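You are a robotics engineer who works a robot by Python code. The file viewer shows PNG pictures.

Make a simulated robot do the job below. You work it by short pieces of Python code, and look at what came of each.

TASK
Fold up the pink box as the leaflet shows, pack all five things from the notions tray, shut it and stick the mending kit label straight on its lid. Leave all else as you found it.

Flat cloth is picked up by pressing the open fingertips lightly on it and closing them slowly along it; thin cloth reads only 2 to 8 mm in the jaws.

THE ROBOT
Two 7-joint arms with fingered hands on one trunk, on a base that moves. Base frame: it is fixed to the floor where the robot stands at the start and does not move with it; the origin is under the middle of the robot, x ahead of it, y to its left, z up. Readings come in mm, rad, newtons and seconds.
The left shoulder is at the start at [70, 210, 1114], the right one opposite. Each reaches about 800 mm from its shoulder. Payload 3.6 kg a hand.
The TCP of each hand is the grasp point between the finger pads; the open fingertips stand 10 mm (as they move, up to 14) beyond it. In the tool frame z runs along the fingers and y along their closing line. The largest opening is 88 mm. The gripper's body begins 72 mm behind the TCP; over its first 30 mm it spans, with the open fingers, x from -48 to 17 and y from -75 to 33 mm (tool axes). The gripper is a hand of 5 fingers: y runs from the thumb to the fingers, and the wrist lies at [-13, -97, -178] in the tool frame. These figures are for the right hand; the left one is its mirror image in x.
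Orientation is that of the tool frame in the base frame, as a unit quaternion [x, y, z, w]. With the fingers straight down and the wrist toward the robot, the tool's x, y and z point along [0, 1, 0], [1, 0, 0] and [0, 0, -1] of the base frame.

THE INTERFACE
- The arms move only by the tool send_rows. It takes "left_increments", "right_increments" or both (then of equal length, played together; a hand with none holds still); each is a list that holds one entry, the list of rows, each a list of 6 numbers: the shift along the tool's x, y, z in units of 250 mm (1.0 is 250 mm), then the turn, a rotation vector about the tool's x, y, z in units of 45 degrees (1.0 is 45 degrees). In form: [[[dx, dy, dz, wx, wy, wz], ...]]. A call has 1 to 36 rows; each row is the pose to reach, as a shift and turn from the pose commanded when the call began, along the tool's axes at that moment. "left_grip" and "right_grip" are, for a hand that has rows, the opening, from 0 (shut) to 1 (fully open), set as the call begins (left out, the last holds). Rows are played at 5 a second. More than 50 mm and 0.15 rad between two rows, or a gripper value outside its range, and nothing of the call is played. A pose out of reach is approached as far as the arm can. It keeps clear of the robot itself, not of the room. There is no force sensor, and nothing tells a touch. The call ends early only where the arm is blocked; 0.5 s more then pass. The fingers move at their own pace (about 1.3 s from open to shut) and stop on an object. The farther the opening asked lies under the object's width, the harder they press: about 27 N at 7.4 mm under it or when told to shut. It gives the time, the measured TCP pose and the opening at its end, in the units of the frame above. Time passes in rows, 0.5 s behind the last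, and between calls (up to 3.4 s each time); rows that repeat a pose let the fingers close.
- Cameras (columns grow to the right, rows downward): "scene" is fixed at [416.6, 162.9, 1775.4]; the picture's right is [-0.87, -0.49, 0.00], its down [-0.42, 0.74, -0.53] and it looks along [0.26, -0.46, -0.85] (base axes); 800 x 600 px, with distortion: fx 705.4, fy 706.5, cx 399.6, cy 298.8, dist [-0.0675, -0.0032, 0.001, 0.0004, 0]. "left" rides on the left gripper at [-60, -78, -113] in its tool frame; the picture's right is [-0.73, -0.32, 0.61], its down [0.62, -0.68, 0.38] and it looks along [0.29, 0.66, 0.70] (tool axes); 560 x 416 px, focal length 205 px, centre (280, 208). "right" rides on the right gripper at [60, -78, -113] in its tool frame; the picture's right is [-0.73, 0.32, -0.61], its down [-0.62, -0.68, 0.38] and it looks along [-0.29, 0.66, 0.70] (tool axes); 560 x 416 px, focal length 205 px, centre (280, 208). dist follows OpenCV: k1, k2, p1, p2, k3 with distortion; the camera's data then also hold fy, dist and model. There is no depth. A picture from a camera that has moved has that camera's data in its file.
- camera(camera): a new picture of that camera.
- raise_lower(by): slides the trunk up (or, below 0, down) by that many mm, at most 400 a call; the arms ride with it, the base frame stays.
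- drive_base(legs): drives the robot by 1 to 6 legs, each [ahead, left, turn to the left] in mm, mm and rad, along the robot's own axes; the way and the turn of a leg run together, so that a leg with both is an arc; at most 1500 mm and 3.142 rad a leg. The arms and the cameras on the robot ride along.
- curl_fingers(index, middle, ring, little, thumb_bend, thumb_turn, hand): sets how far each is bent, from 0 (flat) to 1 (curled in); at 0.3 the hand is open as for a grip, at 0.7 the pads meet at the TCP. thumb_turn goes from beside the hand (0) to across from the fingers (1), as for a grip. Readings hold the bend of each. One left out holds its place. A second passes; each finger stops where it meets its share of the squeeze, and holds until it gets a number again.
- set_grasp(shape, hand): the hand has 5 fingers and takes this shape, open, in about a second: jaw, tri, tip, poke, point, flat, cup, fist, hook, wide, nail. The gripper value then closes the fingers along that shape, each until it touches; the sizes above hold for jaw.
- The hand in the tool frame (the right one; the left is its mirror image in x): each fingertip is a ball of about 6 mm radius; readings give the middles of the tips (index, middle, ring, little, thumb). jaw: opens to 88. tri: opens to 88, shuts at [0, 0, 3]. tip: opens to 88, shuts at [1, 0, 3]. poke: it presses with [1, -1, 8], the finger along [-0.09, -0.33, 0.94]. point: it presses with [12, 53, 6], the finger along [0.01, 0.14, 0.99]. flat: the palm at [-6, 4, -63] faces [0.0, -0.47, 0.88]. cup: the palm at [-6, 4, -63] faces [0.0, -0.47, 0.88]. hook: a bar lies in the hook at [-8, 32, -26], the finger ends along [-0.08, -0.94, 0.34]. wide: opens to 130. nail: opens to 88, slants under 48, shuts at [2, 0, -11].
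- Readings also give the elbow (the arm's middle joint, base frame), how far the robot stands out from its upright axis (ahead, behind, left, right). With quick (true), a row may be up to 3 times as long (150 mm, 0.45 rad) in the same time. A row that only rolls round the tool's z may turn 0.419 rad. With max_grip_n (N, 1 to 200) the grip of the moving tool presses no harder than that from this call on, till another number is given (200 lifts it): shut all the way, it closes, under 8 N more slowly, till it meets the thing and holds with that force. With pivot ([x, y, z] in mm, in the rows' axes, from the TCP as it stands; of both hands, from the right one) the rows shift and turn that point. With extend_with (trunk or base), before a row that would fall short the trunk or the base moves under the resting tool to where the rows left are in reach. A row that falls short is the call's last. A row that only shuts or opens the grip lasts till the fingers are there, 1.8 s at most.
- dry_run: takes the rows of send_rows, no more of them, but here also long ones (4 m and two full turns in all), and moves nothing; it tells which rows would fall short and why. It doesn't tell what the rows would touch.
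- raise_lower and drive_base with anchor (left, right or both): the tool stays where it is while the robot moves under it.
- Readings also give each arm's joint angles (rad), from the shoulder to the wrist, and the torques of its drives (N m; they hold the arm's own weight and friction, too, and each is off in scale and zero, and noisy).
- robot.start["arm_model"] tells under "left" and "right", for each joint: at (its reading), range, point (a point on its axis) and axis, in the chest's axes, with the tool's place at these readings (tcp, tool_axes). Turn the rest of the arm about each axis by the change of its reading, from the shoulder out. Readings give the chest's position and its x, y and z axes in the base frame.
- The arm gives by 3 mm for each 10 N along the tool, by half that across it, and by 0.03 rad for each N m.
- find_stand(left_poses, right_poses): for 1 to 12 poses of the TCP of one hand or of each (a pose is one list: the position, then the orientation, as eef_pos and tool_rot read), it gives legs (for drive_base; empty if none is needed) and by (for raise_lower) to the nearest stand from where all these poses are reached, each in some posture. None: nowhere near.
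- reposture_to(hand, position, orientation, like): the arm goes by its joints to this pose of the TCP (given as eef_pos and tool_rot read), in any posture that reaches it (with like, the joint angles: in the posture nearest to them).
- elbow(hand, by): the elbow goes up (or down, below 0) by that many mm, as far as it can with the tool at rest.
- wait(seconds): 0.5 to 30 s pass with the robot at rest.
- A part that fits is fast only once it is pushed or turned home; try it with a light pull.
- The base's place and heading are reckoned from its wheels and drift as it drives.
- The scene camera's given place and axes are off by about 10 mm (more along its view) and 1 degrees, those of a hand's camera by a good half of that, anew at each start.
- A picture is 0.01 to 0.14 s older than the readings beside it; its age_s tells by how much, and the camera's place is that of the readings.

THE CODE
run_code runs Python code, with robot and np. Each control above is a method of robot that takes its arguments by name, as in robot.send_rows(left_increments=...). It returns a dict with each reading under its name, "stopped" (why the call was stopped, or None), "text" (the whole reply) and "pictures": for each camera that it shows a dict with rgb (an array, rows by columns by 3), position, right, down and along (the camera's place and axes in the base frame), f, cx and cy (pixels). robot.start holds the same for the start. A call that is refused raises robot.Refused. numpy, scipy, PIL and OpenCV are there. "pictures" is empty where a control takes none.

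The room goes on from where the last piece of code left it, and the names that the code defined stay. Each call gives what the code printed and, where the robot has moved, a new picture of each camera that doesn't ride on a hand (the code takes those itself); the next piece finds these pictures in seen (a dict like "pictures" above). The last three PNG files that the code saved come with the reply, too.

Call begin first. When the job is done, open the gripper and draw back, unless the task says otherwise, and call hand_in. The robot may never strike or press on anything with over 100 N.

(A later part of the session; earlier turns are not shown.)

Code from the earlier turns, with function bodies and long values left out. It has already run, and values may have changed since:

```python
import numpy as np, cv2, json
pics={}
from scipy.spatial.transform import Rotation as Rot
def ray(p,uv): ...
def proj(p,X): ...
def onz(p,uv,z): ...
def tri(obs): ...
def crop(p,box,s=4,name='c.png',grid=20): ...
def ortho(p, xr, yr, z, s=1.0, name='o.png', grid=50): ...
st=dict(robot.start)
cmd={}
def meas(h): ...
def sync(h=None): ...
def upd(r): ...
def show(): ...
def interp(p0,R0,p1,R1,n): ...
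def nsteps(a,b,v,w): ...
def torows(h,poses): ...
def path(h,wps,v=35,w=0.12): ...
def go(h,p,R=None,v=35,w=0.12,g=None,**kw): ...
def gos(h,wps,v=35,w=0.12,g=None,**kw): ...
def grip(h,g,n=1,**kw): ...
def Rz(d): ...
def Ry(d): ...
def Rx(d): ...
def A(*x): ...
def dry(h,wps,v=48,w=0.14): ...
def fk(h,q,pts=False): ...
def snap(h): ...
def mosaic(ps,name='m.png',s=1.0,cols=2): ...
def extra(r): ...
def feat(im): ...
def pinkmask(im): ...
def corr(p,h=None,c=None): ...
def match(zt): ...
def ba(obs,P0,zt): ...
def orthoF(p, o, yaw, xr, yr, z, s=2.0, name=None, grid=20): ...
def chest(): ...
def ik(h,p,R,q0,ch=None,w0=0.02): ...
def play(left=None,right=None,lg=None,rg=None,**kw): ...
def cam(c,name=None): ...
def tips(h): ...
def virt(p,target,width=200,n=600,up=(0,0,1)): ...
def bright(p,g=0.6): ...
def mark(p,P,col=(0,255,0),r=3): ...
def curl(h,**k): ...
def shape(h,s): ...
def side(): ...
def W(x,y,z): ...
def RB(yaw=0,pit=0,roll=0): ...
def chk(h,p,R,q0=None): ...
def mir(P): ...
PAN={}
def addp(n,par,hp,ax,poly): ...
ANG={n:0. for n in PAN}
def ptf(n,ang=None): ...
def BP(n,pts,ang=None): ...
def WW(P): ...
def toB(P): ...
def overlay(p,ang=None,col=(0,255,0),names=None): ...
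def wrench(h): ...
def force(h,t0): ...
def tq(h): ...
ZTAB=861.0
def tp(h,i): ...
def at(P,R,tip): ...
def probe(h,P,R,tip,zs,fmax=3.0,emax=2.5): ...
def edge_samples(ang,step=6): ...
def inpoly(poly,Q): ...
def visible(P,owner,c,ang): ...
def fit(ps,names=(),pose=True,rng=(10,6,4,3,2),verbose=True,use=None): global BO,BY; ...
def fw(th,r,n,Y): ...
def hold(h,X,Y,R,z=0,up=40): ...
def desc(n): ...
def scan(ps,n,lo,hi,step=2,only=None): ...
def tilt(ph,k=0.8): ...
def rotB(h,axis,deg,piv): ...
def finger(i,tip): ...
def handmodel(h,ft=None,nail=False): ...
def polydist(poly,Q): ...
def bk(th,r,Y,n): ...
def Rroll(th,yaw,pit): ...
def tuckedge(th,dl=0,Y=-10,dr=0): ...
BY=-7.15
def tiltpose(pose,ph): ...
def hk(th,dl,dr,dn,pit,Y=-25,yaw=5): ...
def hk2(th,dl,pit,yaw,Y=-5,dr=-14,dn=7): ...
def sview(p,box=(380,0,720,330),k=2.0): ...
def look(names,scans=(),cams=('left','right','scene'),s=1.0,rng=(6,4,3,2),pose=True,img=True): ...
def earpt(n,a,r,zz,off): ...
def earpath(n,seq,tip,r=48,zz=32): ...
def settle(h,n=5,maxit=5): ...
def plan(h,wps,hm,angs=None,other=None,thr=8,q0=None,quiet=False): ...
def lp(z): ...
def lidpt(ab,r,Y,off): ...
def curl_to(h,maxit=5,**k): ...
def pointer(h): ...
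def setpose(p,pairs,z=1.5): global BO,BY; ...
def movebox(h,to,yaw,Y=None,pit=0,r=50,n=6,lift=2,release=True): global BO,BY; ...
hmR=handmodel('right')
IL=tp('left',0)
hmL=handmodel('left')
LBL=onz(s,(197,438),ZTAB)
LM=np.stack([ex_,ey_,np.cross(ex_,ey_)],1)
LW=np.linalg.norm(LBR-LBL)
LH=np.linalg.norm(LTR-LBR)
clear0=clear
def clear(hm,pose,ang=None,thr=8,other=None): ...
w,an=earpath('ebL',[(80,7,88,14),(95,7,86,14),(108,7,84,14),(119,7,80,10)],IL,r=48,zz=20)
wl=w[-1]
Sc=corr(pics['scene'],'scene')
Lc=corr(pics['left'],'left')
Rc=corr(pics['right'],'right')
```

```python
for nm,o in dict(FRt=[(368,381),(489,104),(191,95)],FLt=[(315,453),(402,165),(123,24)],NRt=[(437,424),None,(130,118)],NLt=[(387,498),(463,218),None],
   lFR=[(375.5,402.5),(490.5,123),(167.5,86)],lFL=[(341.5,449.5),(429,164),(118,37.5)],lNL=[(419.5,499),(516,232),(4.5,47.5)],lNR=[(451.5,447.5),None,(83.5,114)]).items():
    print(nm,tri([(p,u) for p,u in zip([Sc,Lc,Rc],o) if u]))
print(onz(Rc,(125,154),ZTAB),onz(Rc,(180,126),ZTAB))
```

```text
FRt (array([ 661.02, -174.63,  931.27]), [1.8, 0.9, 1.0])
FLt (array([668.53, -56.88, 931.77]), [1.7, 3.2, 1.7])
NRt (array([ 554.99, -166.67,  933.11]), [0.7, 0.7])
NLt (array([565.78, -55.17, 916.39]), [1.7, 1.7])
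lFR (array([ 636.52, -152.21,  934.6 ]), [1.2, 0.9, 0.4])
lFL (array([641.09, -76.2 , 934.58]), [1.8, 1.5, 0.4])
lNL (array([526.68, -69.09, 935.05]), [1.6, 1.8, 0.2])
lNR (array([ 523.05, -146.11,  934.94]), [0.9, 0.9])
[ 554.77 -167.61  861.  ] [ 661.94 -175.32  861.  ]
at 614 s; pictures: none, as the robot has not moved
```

```python
OBS={'DISP':(A(596,-113,897),A(75,62,38),-3.8),'TRAY':(A(726,-1078,873),A(175,132,14),-5.5)}
def obsd(Pw,Rr):
    o={}
    for k,(c,h,yw) in OBS.items():
        q=np.abs(Rz(-yw).apply(Pw-c))-h;o[k]=np.linalg.norm(np.maximum(q,0),axis=1)+np.minimum(q.max(1),0)-Rr
    o['LEAFLET']=polydist(A([0,0],[LW,0],[LW,LH],[0,LH]),(Pw-LBL)@LM)-Rr
    return o
def clear(hm,pose,ang=None,thr=8,other=None):
    out=clear0(hm,pose,ang,thr,other);N,P,Rr=hm;Pw=pose[0]+pose[1].apply(P)
    for k,d in obsd(Pw,Rr).items():
        if d.min()<20: out[k+' '+N[d.argmin()]]=round(float(d.min()))
    return out
def plan(h,wps,hm,angs=None,other=None,thr=8,q0=None,quiet=False):
    q=np.array(q0 if q0 is not None else st[h+'_joint angles']);ok=True
    for i,w in enumerate(wps):
        q,e,m,el=ik(h,w[0],w[1],q)
        ang=dict(ANG)
        if angs: ang.update(angs[i])
        if e>2: ok=False
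        c=clear(hm,w,ang,thr,other)
        wr=w[0]+w[1].apply([-13 if h=='right' else 13,-97,-178]);F=np.array([wr+(el-wr)*t for t in np.linspace(0,1,7)])
        for k,d in obsd(F,np.linspace(48,60,7)).items():
            if d.min()<30: c[k+' forearm']=round(float(d.min()))
        if not quiet or e>2: print(i,toB(w[0]).round(0),'q',q.round(1),'e%.0f m%.2f'%(e,m),c)
    return ok
def nailthumb(h):
    shape(h,'nail');grip(h,0.4,6,max_grip_n=200);return curl_to(h,index=1.0)
go('right',cmd['right'][0]+A(0,0,22),v=10);grip('right',0.75,4)
hold('right',-8,-48,RB(84,-0.5),z=1,up=28);hmR=handmodel('right')
nailthumb('left');TL=tp('left',4);hmL=handmodel('left',nail=True)
ps=look(['front','back'],img=False)
def sw(g,th,r,n,X=0):
    t=np.radians(th);return W(X,g*(108+r*np.cos(t)+n*np.sin(t)),1+r*np.sin(t)-n*np.cos(t))
seq=[(0,162,-5,0),(0,148,-4.5,0),(2,148,-4,-8),(5,148,-3,-18),(10,148,-2,-24),(20,147.5,-1,-24),(30,147,1,-22),(42,146.5,2,-18)]
w=[at(sw(1,t,r,n),RB(-90,p),TL) for t,r,n,p in seq]
print(plan('left',w,hmL,[{'sideL':s[0]} for s in seq],(hmR,meas('right')),thr=5))
```

```text
left [[-5.2, -5.5, -47.6], [8.4, -3.2, -38.7], [20.7, -6.3, -46.4], [30.6, -6.9, -52.4], [-1.1, -24.0, -12.0]] [1.0, 0.93, 0.95, 0.97, 0.42, 1.0]
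fit BO [ 618.96 -656.43] BY -3.30 {'front': 83.1, 'back': 82.5} n [146, 116, 298] med 0.49
0 [  1. 246.  -6.] q [ 1.3  1.  -1.5  1.5  2.1 -1.1 -1.3] e0 m0.31 {'thT-table': -1}
1 [  1. 232.  -6.] q [ 1.3  1.  -1.5  1.5  2.  -1.1 -1.3] e0 m0.32 {'thT-inL': -3, 'thT-table': -2, 'th-table': 4}
2 [  1. 230.   2.] q [ 1.2  1.  -1.4  1.4  2.2 -1.1 -1.4] e0 m0.29 {'thT-inL': -3, 'thT-table': 3}
3 [  1. 229.  13.] q [ 1.   1.  -1.2  1.4  2.3 -1.2 -1.5] e0 m0.22 {'thT-inL': -4}
4 [  1. 227.  27.] q [ 0.9  1.  -1.1  1.3  2.3 -1.2 -1.5] e0 m0.17 {'thT-inL': -4}
5 [  1. 219.  51.] q [ 1.   1.  -1.1  1.4  2.3 -1.2 -1.5] e0 m0.17 {'thT-inL': -5}
6 [  1. 209.  71.] q [ 1.   1.  -1.1  1.5  2.3 -1.2 -1.4] e0 m0.18 {'thT-inL': -5}
7 [  1. 192.  94.] q [ 1.1  1.  -1.1  1.5  2.2 -1.2 -1.2] e0 m0.21 {'thT-inL': -5}
True
at 631 s; pictures: scene
```

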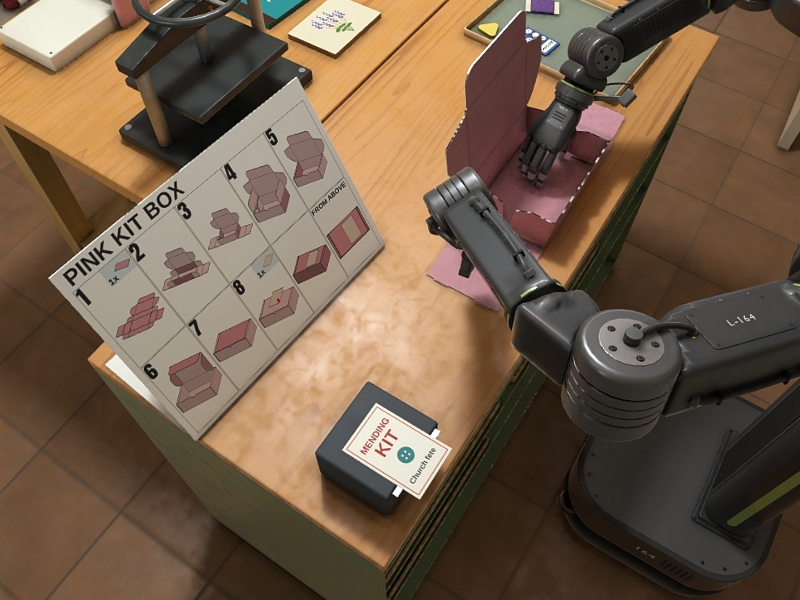

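```python
def sp(g,t,r,n,p,tip,X=0): return at(sw(g,t,r,n,X),RB(-90*g,p),tip)
gos('left',[sp(1,0,165,-60,0,TL),sp(1,0,163,-14,0,TL)],v=20);show();sync('left')
probe('left',(0,271),RB(-90),TL,[11,9,7,6,5,4,3],emax=1.6)
b=cam('left');mosaic([overlay(bright(virt(b,W(0,250,0),130,450)))])
```

```text
left [ 636.3 -409.9  864.4] err [2.01 0.01 0.4 ] rot [ 0.46  0.1  -0.13] w 27.1 q [ 1.5   0.97 -1.87  1.45  2.25 -1.   -1.4 ]
right [ 611.4 -703.2  871.2] err [3.4  0.16 9.2 ] rot [ 0.26 -0.56  0.1 ] w 64.8 q [ 1.51  0.61 -1.87  1.61  1.94 -0.68 -0.72]
11 err [-0.39  0.01  0.2 ] F [-0.81  0.68  0.94] tip [ -0.26 271.04  11.1 ]
9 err [ 0.21 -0.29  0.3 ] F [-1.59  1.22  1.52] tip [  0.35 270.77   9.2 ]
7 err [-0.89 -0.29  0.9 ] F [-1.47  1.41  1.48] tip [ -0.74 270.71   7.8 ]
6 err [-1.89 -0.99  0.6 ] F [-1.26  1.02  1.64] tip [ -1.7  269.95   6.5 ]
5 err [-1.79 -0.89  1.6 ] F [-1.32  1.03  1.58] tip [ -1.61 270.06   6.5 ]
at 635 s; pictures: scene, m.png
```

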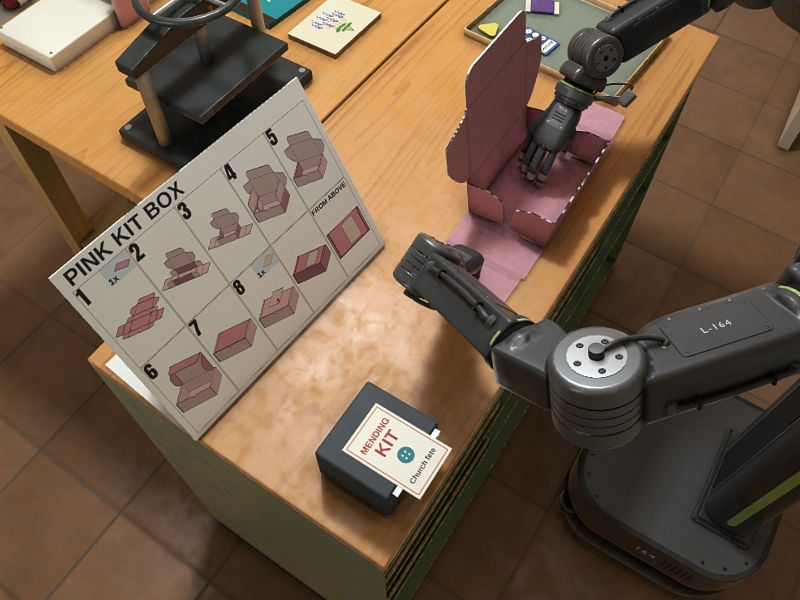

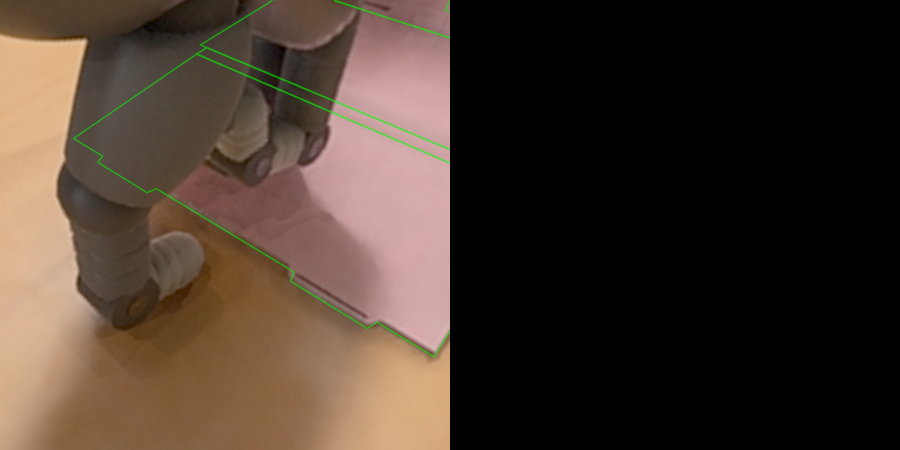

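```python
gos('left',[sp(1,0,155,-3.7,0,TL),sp(1,0,147.3,-3.7,0,TL)],v=3);print(toB(tips('left')[4]))
ims=[]
for t,r,n,p in [(2,147.7,-3.5,-8),(5,148,-3,-18),(10,148.3,-2,-24)]:
    go('left',*sp(1,t,r,n,p,TL),v=3,w=0.04);T=toB(tips('left')[4]);print(T,np.hypot(T[1]-108,T[2]-1))
    b=cam('left');ims.append(overlay(bright(virt(b,tips('left')[4],110,400)),{**ANG,'sideL':t}))
mosaic(ims,cols=3)
```

```text
[  0.34 256.14   6.3 ]
[  0.45 256.08   8.3 ] 148.2579285758645
[  0.22 256.34  17.24] 149.22571483309986
[ -1.77 254.79  27.83] 149.2250861691233
at 642 s; pictures: scene, m.png
```

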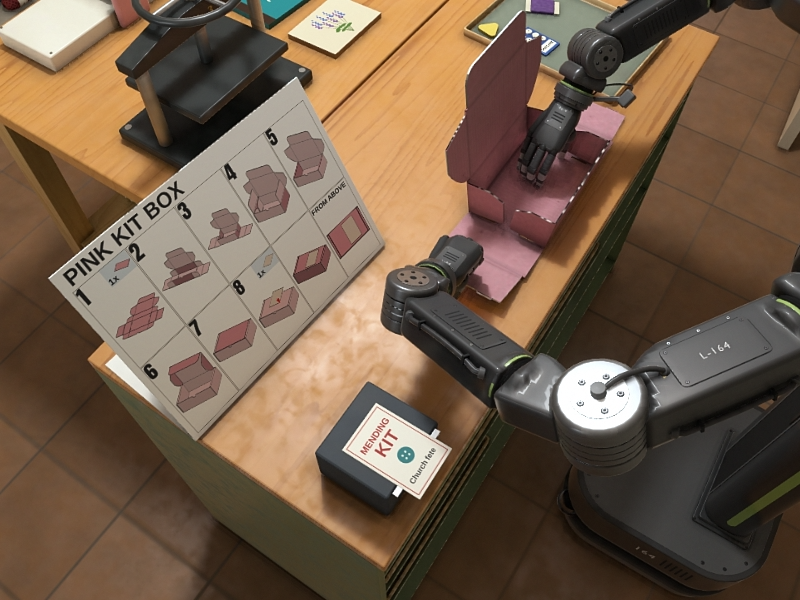

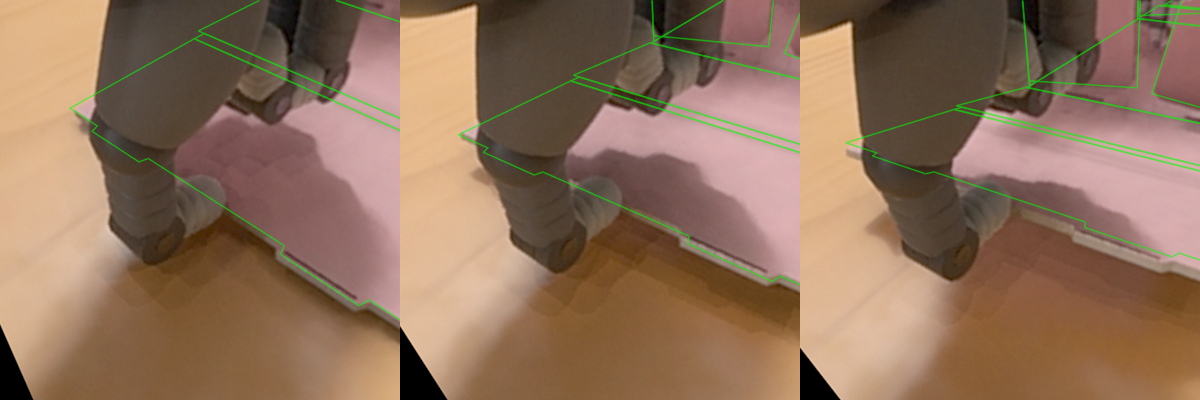

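```python
gos('left',[sp(1,t,r,n,p,TL) for t,r,n,p in [(15,148,-1.5,-25),(22,147.5,-1,-25),(30,147,0,-24),(40,146.5,1,-22),(50,146,2,-18)]],v=5,w=0.04)
T=toB(tips('left')[4]);print(T,np.hypot(T[1]-108,T[2]-1))
ANG.update(sideL=44,spL=5,inL=5)
ps=look(['sideL','spL','inL'],[('sideL',10,60)],img=True)
```

```text
[ -1.28 205.58 111.15] 147.15821946535436
scan sideL 42.0 score 6.9 median 3.6
fit BO [ 618.8  -657.39] BY -3.35 {'sideL': 40.9, 'spL': 165.2, 'inL': -153.1} n [148, 123, 345] med 0.47
at 647 s; pictures: scene, m.png
```

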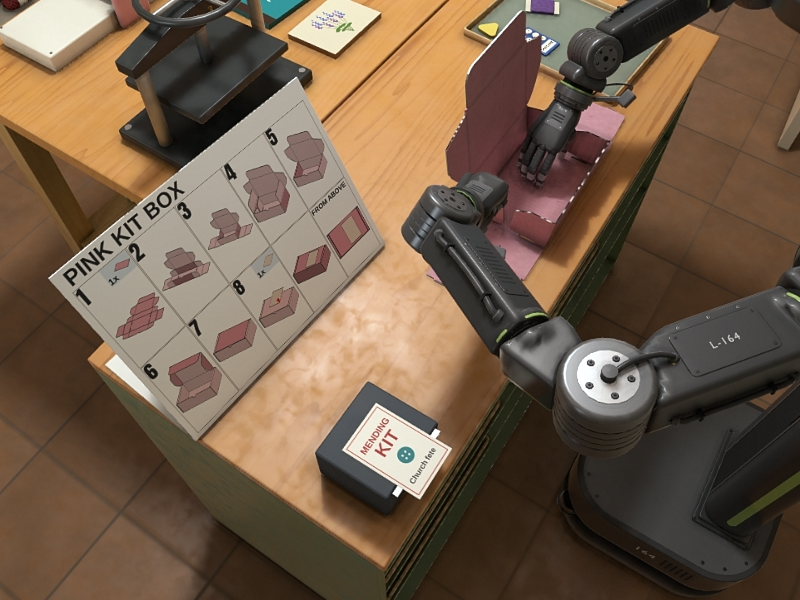

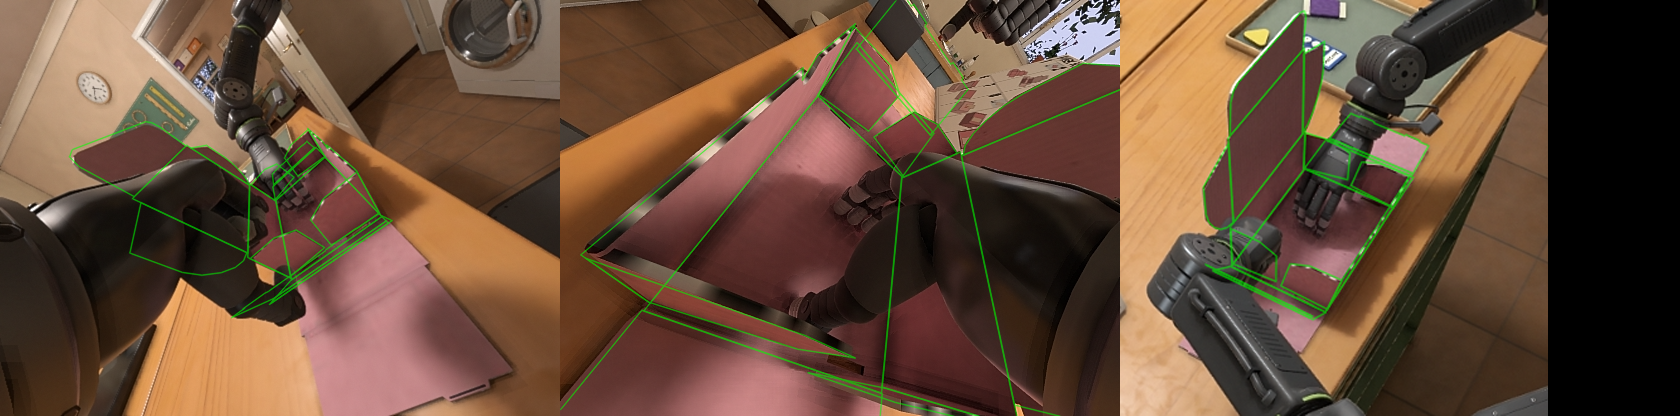

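```python
def ptf(n,ang=None):
    ang=ang or ANG;par,hp,ax,poly=PAN[n]
    if par is None: return np.eye(3),np.zeros(3)
    a=ang[n] if n[:2]!='in' else ang['sp'+n[2]]
    Rp,tp_=ptf(par,ang);R=Rot.from_rotvec(ax*np.radians(a)).as_matrix()
    return Rp@R,Rp@(hp-R@hp)+tp_
ANG.update(sideL=5,spL=0,inL=0)
gos('left',[at(W(0,290,60),RB(-90,0),TL)],v=20)
ps=look(['sideL','spL'],[('sideL',0,30)],img=True);print(BP('inL',[(0,252.5)]))
```

```text
scan sideL 0.0 score 8.4 median 4.6
fit BO [ 618.94 -656.28] BY -3.29 {'sideL': -2.1, 'spL': 2.1} n [128, 108, 342] med 0.47
[[  0.   252.4    1.52]]
at 648 s; pictures: scene, m.png
```

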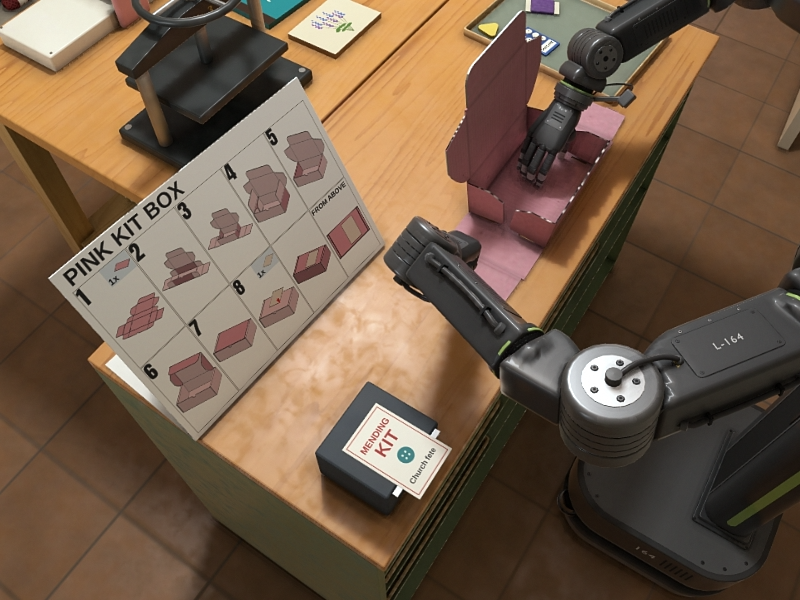

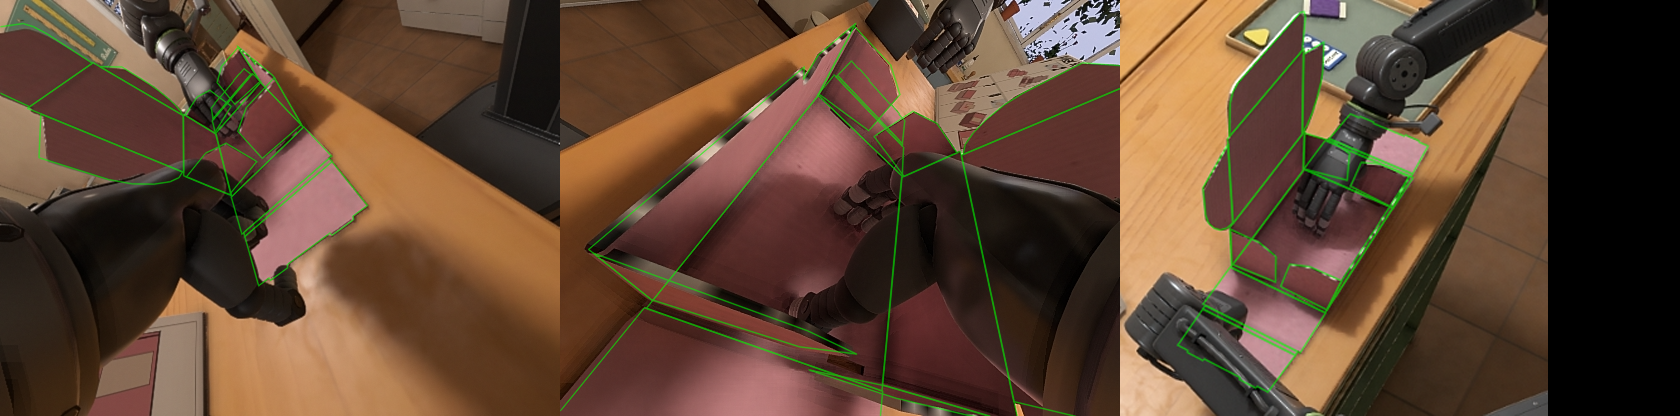

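```python
ANG.update(sideL=0,spL=0)
gos('left',[sp(1,0,163,-14,0,TL)],v=15)
gos('left',[sp(1,0,158,-3.7,0,TL),sp(1,0,146.5,-3.7,0,TL)],v=3);print(toB(tips('left')[4]))
ims=[]
for seg in [[(2,146.8,-3.5,-8),(5,147,-3,-20),(9,147,-2,-30)],[(14,146.3,-1,-33)],[(20,145.5,0,-33)],[(27,144.5,1,-33)]]:
    ww=[sp(1,*s,TL) for s in seg];assert plan('left',ww,hmL,quiet=True)
    gos('left',ww,v=3,w=0.04);T=toB(tips('left')[4]);print(T,np.hypot(T[1]-108,T[2]-1),tp('left',4))
    b=cam('left');ims.append(overlay(bright(virt(b,tips('left')[4],110,400)),{**ANG,'sideL':seg[-1][0]}))
mosaic(ims,cols=4)
```

```text
[  0.22 255.29   5.15]
[  0.11 257.73  24.27] 151.53238299477255 [ -0.6 -26.9 -11.5]
[  0.25 252.41  36.84] 148.79131018910357 [ -1.2 -24.7 -11.7]
[ -0.73 247.54  50.98] 148.22213400817998 [ -0.3 -25.2 -12.3]
[ -0.75 237.01  64.66] 143.86380307975313 [ -0.8 -25.  -11.8]
at 660 s; pictures: scene, m.png
```

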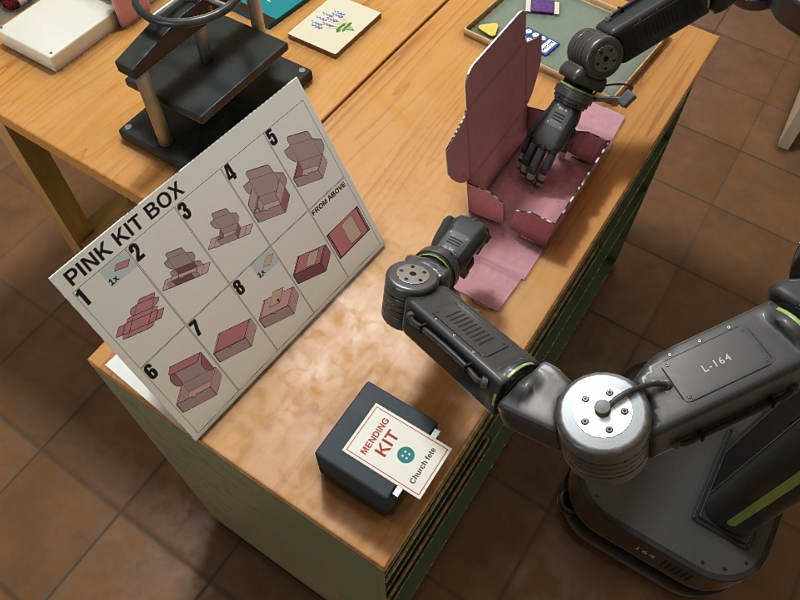

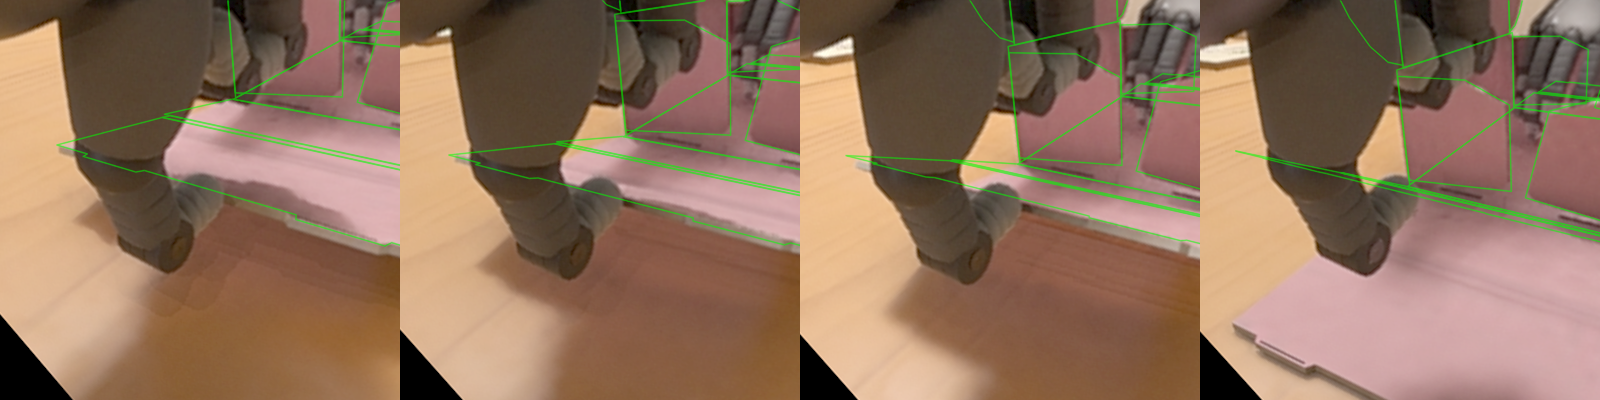

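```python
gos('left',[at(W(0,290,60),RB(-90,-10),TL),sp(1,0,172,-14,0,TL)],v=20)
ps=look(['sideL','spL'],img=False);print(BP('inL',[(0,252.5)]))
ze=BP('inL',[(0,252.5)])[0,2]
gos('left',[sp(1,0,158,-3.7,0,TL),sp(1,0,147,-3.7,0,TL)],v=3);print(toB(tips('left')[4]))
ww=[sp(1,*s,TL) for s in [(2,147,-3.5,-8),(5,147,-3,-20),(9,147,-2,-30),(14,146.3,-1,-35),(19,145.5,0,-38)]]
assert plan('left',ww,hmL,quiet=True)
gos('left',ww,v=4,w=0.05)
b=cam('left');ims=[overlay(bright(virt(b,tips('left')[4],110,400)),{**ANG,'sideL':19,'spL':0})]
gos('left',[sp(1,*s,TL) for s in [(14,147,0,-38),(10,148.5,0,-38),(8,151,0,-38),(7,156,0,-38),(7,165,0,-30)]],v=3,w=0.05)
b=cam('left');ims.append(overlay(bright(virt(b,tips('left')[4],110,400)),{**ANG,'sideL':7,'spL':0}))
ps=look(['sideL','spL'],[('sideL',0,14)],img=False);print(BP('inL',[(0,252.5)]))
mosaic(ims+[overlay(ps[0])],cols=3)
```

```text
fit BO [ 618.9 -657.3] BY -3.37 {'sideL': -3.4, 'spL': 3.5} n [90, 114, 344] med 0.48
[[  0.   252.24   1.56]]
[  0.82 256.93   4.95]
scan sideL 0.0 score 9.9 median 6.5
fit BO [ 618.82 -657.35] BY -3.32 {'sideL': -2.1, 'spL': 3.8} n [114, 117, 355] med 0.49
[[  0.   252.13   5.59]]
at 672 s; pictures: scene, m.png
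```

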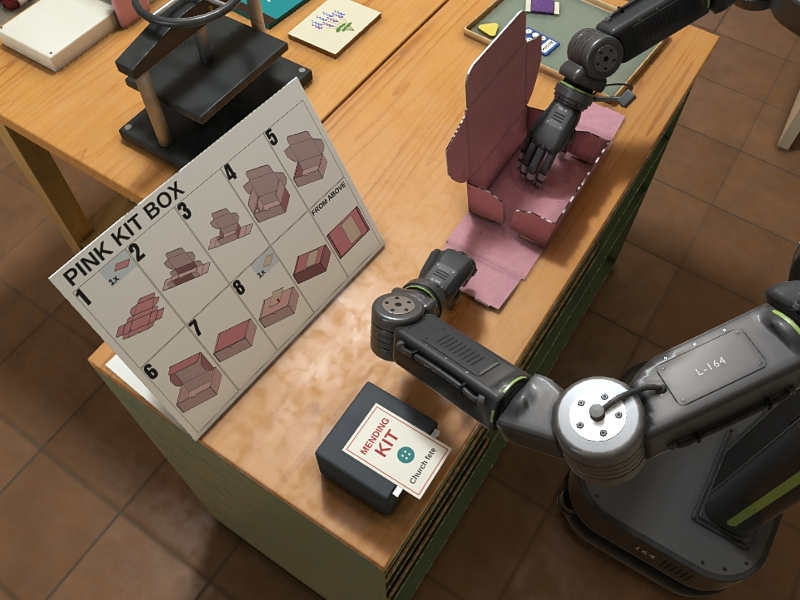

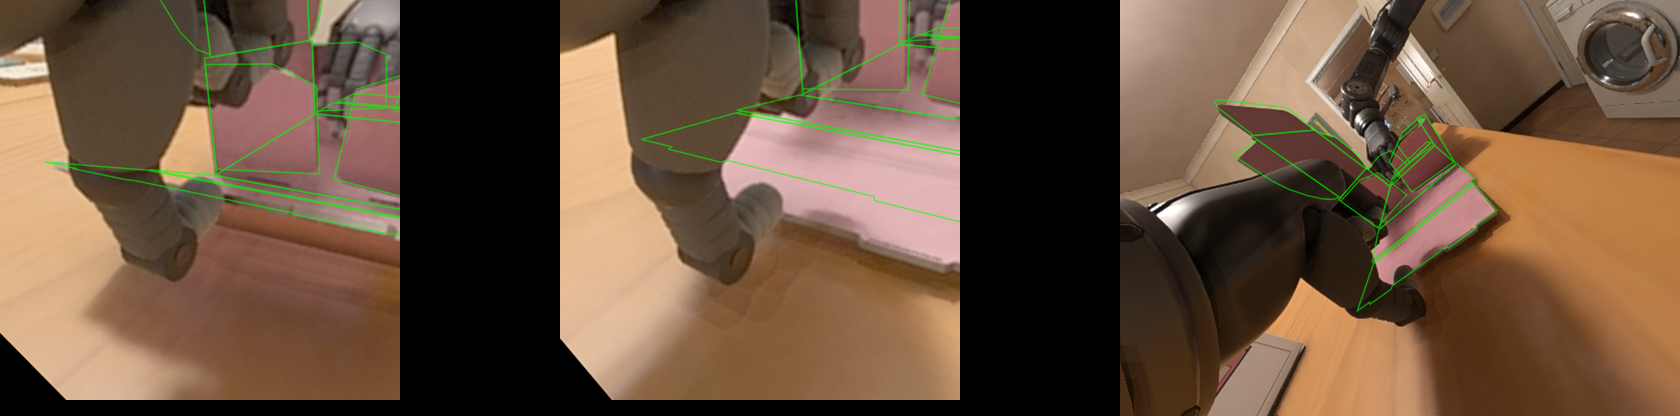

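```python
def yz(g,Y,Z,p,tip,X=0): return at(W(X,g*Y,Z),RB(-90*g,p),tip)
gos('left',[yz(1,275,16,0,TL),yz(1,268,8,12,TL),yz(1,264,6,12,TL),yz(1,256.5,6,12,TL)],v=4,w=0.08)
ims=[]
def shot(h,ang={}):
    b=cam(h);ims.append(overlay(bright(virt(b,tips(h)[4],100,380)),{**ANG,**ang}));print(toB(tips(h)[4]))
shot('left')
ww=[yz(1,*s,TL) for s in [(256.3,7,0),(256,9,-12),(255.5,12,-24),(255,16,-38)]];assert plan('left',ww,hmL,thr=0,quiet=True)
gos('left',ww,v=3,w=0.05);shot('left')
gos('left',[yz(1,251,17,-40,TL)],v=2);shot('left')
gos('left',[yz(1,245,18,-40,TL)],v=2);shot('left')
mosaic(ims,cols=4)
```

```text
[  1.09 258.05   5.09]
[  0.16 258.36  15.06]
[ -0.37 258.93  16.1 ]
[  0.26 253.99  18.21]
at 682 s; pictures: scene, m.png
```

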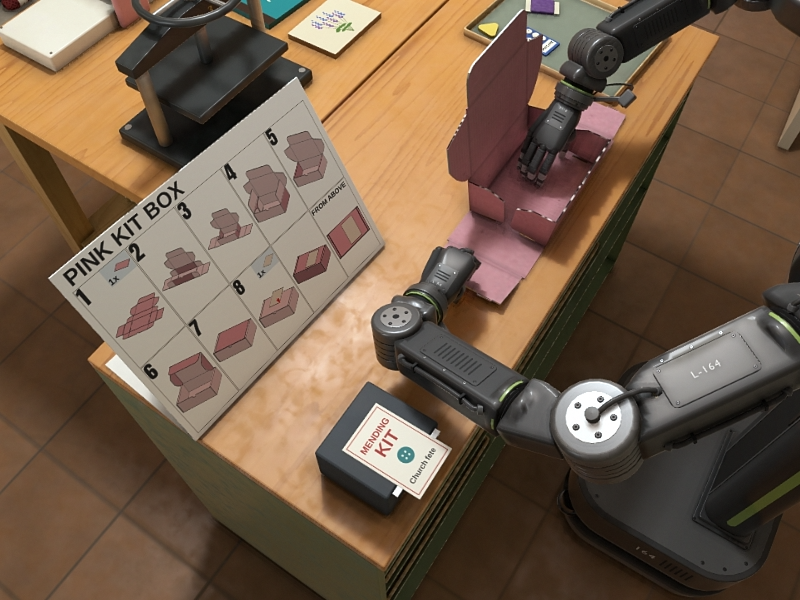

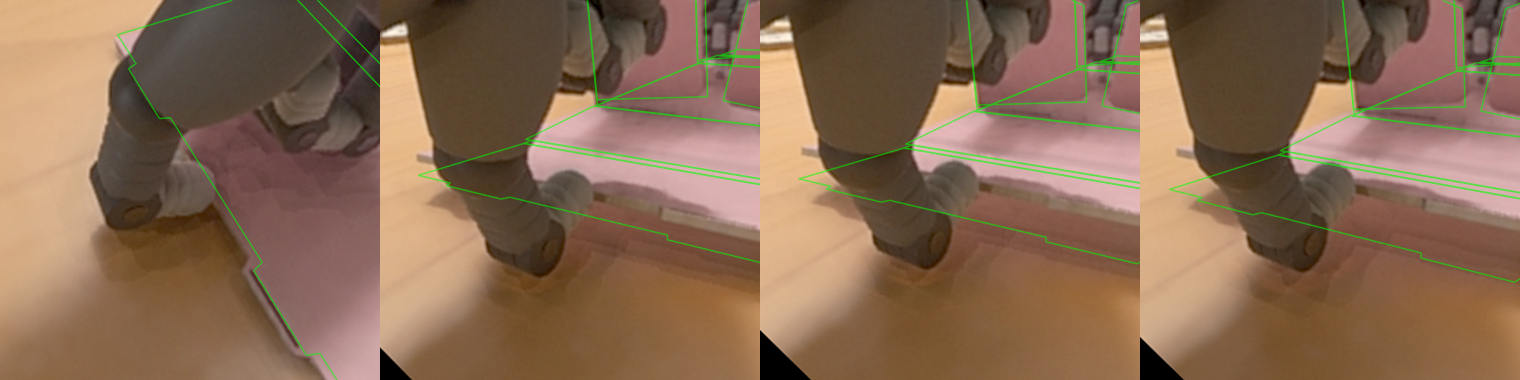

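```python
gos('left',[yz(1,256,17,-38,TL),yz(1,264,16,-30,TL),yz(1,280,16,-18,TL),yz(1,280,9,-18,TL,X=-12)],v=4,w=0.06)
gos('right',[(cmd['right'][0]+A(0,0,25),None),(W(-8,-48,115),RB(84,0)),(W(-50,-50,130),RB(20,0))],v=25,g=0.5)
ANG.update(sideL=0,spL=1)
ps=look(['front','back','sideL','spL','efL','efR','ebL','ebR'],rng=(10,6,4,3,2),img=True)
```

```text
fit BO [ 618.16 -660.15] BY -3.55 {'front': 82.7, 'back': 82.4, 'sideL': 1.3, 'spL': 1.1, 'efL': 89.1, 'efR': 99.6, 'ebL': 87.1, 'ebR': 90.2} n [91, 178, 412] med 0.47
at 689 s; pictures: scene, m.png
```

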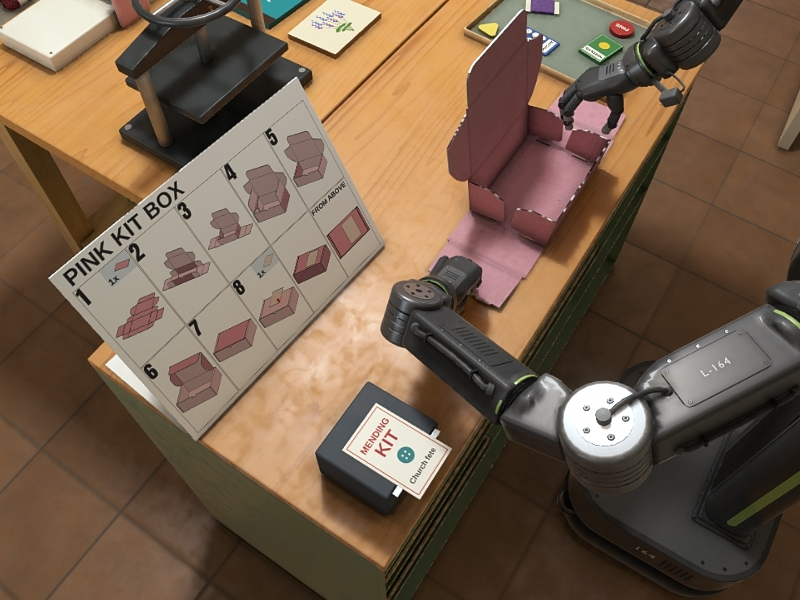

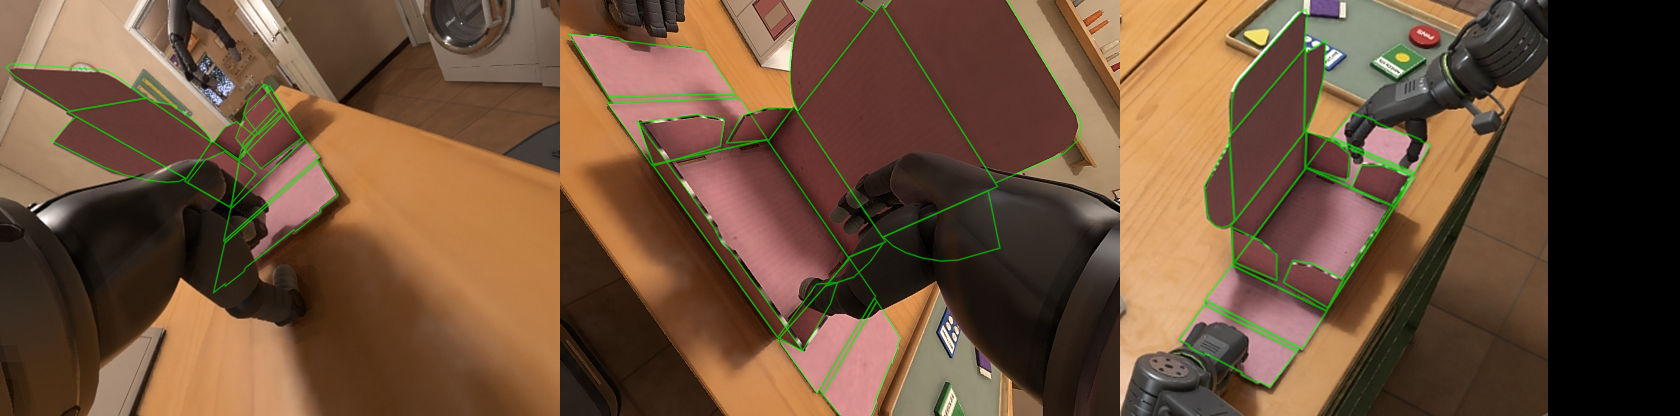

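```python
def pinchfront(h,Y,r=50,f=14):
    g=1 if h=='left' else -1;th=ANG['front'];Rg=RB(-g*3,(th-90)*0.7)
    grip(h,0.5,3);gos(h,[(fw(th,115,0,Y),Rg),(fw(th,r,0,Y),Rg)],v=20);grip(h,0,6,max_grip_n=f)
pinchfront('right',-25)
P0=toB(cmd['right'][0]);R0=cmd['right'][1];Hb=A(69.3,P0[1],1)
gos('right',[tilt(p,1.0) for p in [5,10,15]],v=6,w=0.04)
b=cam('left');mosaic([overlay(bright(virt(b,W(-12,255,12),140,416))),b])
```

```text
at 697 s; pictures: scene, m.png
```

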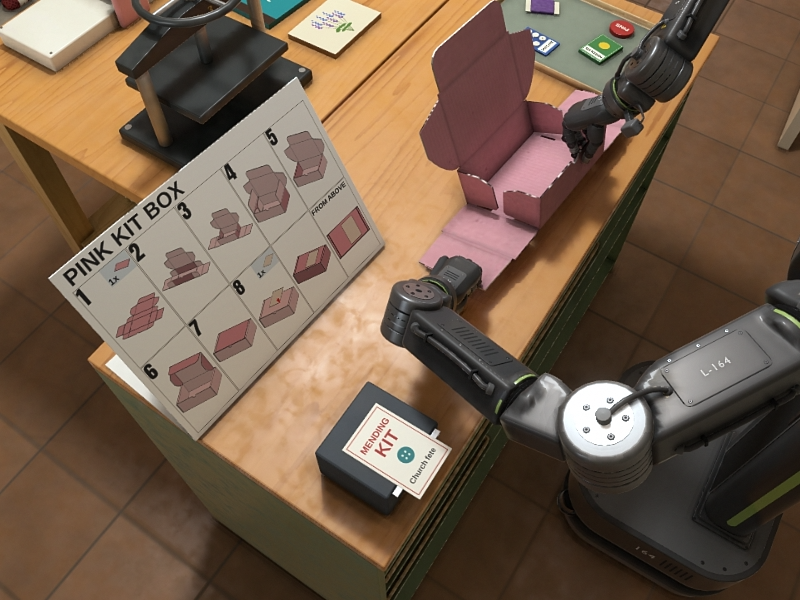

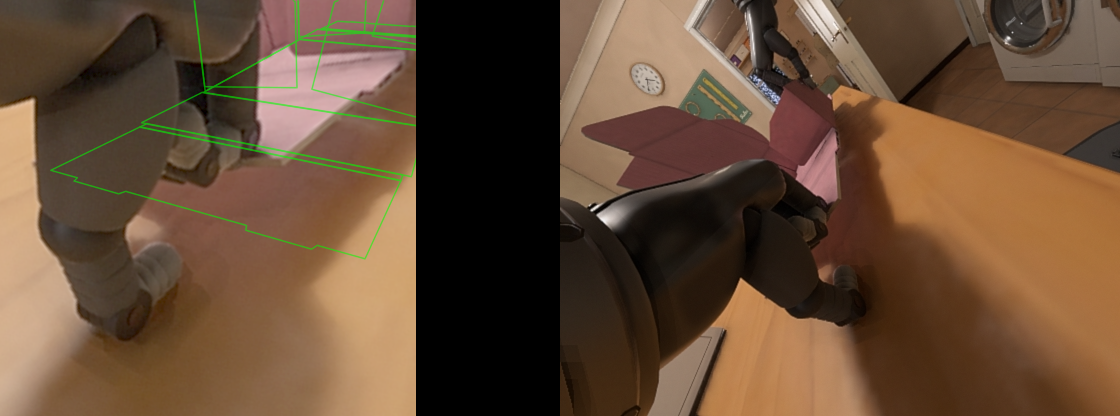

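```python
par,hp,ax,poly=PAN['base'];PAN['base']=(None,A(69.3,0,0),A(0,1,0),poly)
def ptf(n,ang=None):
    ang=ang or ANG;par,hp,ax,poly=PAN[n]
    a=ang[n] if n[:2]!='in' else ang['sp'+n[2]]
    Rp,tp_=ptf(par,ang) if par else (np.eye(3),np.zeros(3));R=Rot.from_rotvec(ax*np.radians(a)).as_matrix()
    return Rp@R,Rp@(hp-R@hp)+tp_
ANG['base']=15
piv=W(-70,-25,0);BY-=9;BO=(piv+Rz(BY).apply([70,25,0]))[:2]
ps=look(['base','front','back','sideL','sideR'],rng=(14,10,6,4,3,2),img=True)
print(toB(tips('left')[4]),BP('inL',[(-63,252.5),(-12,252.5),(63,252.5)]))
```

```text
fit BO [ 619.96 -664.5 ] BY -8.51 {'base': 14.8, 'front': 83.6, 'back': 82.9, 'sideL': -1.1, 'sideR': 1.3} n [79, 190, 347] med 0.48
[-38.64 285.02   8.9 ] [[-58.64 252.47  35.2 ]
 [ -9.32 252.47  22.2 ]
 [ 63.2  252.47   3.08]]
at 697 s; pictures: m.png
```

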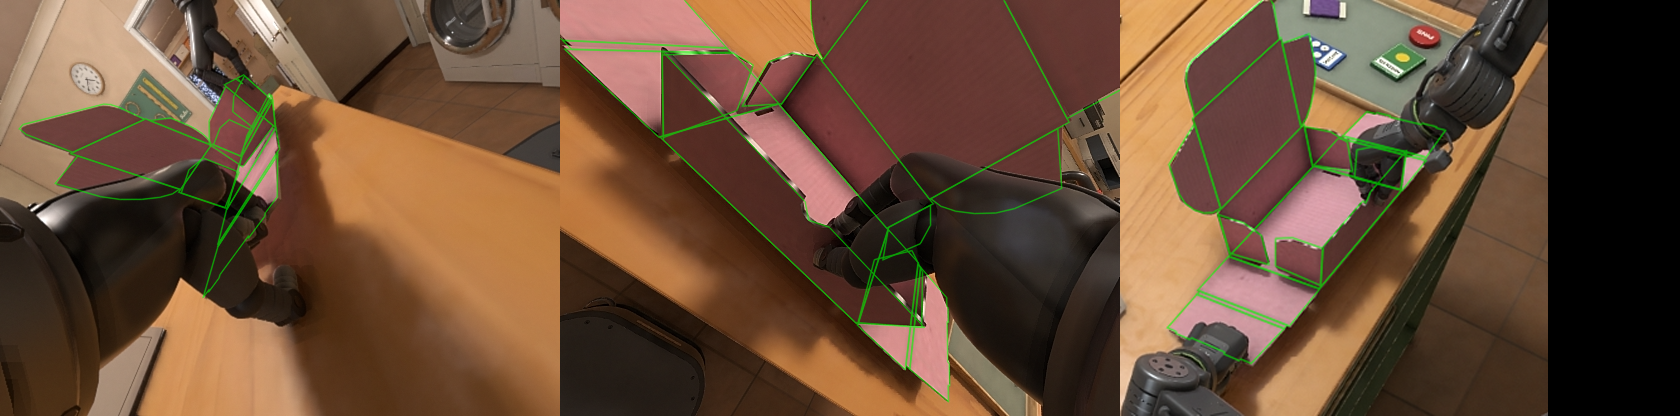

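```python
w=[yz(1,285,9,-20,TL,X=-3),yz(1,262,9,-20,TL,X=-3),yz(1,240,8.5,-20,TL,X=-3)]
plan('left',w,hmL,thr=6)
gos('left',w,v=6)
b=cam('left');ims=[overlay(bright(virt(b,W(-3,250,12),120,416)))]
def tilt2(ph):
    Q=Rz(BY)*Ry(ph)*Rz(-BY);c=W(69.3,0,1);return (c+Q.apply(pT-c),Q*RT)
pT,RT=cmd['right']
gos('right',[tilt2(p) for p in [-5,-10,-15]],v=5,w=0.04);ANG['base']=0
grip('right',0.5,4,max_grip_n=200);go('right',cmd['right'][0]+A(0,0,75),v=20)
ANG.update(sideL=4,spL=2)
ps=look(['front','back','sideL','spL'],rng=(10,6,4,3,2),img=False)
ims.append(overlay(bright(virt(ps[0],W(-3,250,12),120,416))));mosaic(ims+[overlay(ps[1])],cols=3);print(toB(tips('left')[4]))
```

```text
0 [ -2. 258.   6.] q [ 1.1  0.9 -1.3  1.1  2.4 -1.4 -1.7] e0 m0.05 {'thT-table': 1, 'th-table': 1}
1 [ -2. 235.   6.] q [ 1.1  0.9 -1.3  1.1  2.4 -1.3 -1.7] e0 m0.10 {'thT-table': 1, 'th-table': 1}
2 [ -2. 213.   5.] q [ 1.1  0.9 -1.3  1.2  2.3 -1.3 -1.6] e0 m0.14 {'thT-inL': 3, 'th-inL': 0, 'thT-table': 1, 'th-table': 1}
fit BO [ 618.83 -667.53] BY -10.79 {'front': 83.6, 'back': 83.7, 'sideL': 6.3, 'spL': 0.6} n [137, 138, 316] med 0.49
[-11.24 243.01   8.15]
at 706 s; pictures: scene, m.png
```

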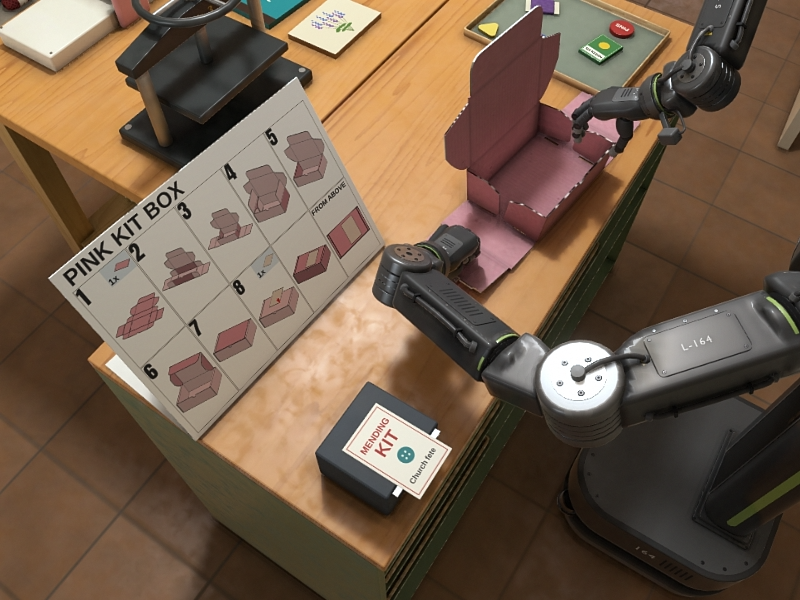

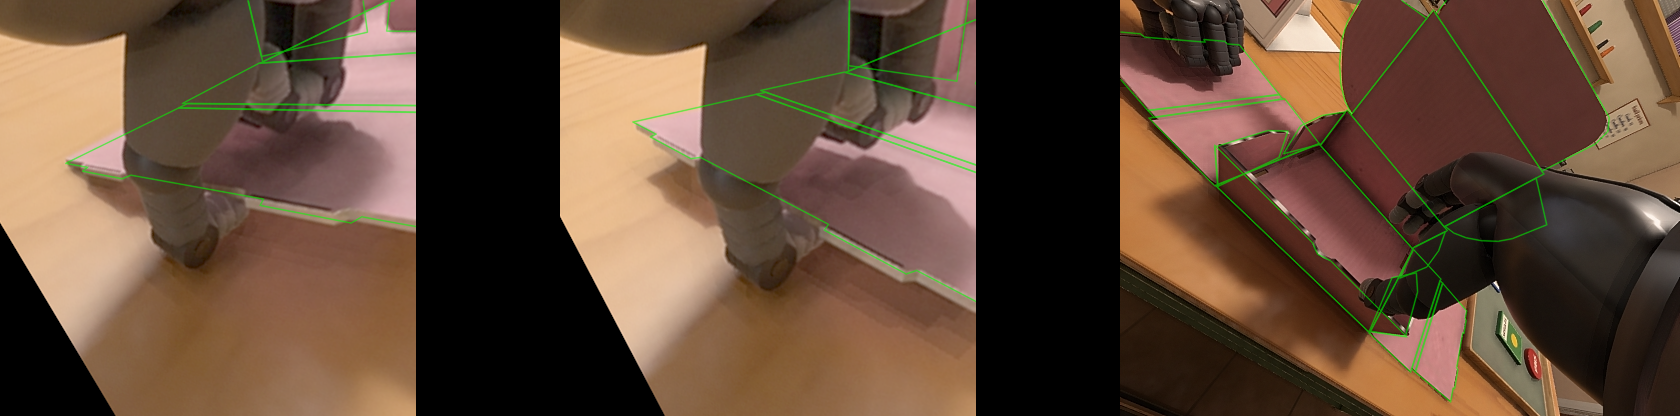

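```python
grip('right',0.75,3)
gos('right',[(W(-30,-48,125),RB(50,0)),(W(-8,-48,115),RB(84,-0.5))],v=25)
hold('right',-8,-48,RB(84,-0.5),z=1,up=60);hmR=handmodel('right')
ps=look(['front','back','sideL','spL'],img=False)
T=tips('left')[4];print(toB(T))
mosaic([mark(bright(virt(ps[0],T,70,500)),[T]),mark(bright(virt(ps[1],T,150,500)),[T]),mark(bright(virt(ps[2],T,150,500)),[T])],cols=3)
```

```text
fit BO [ 618.99 -667.04] BY -10.91 {'front': 84.1, 'back': 83.8, 'sideL': 3.2, 'spL': 4.1} n [120, 133, 316] med 0.48
[-12.87 241.14   8.05]
at 713 s; pictures: scene, m.png
```

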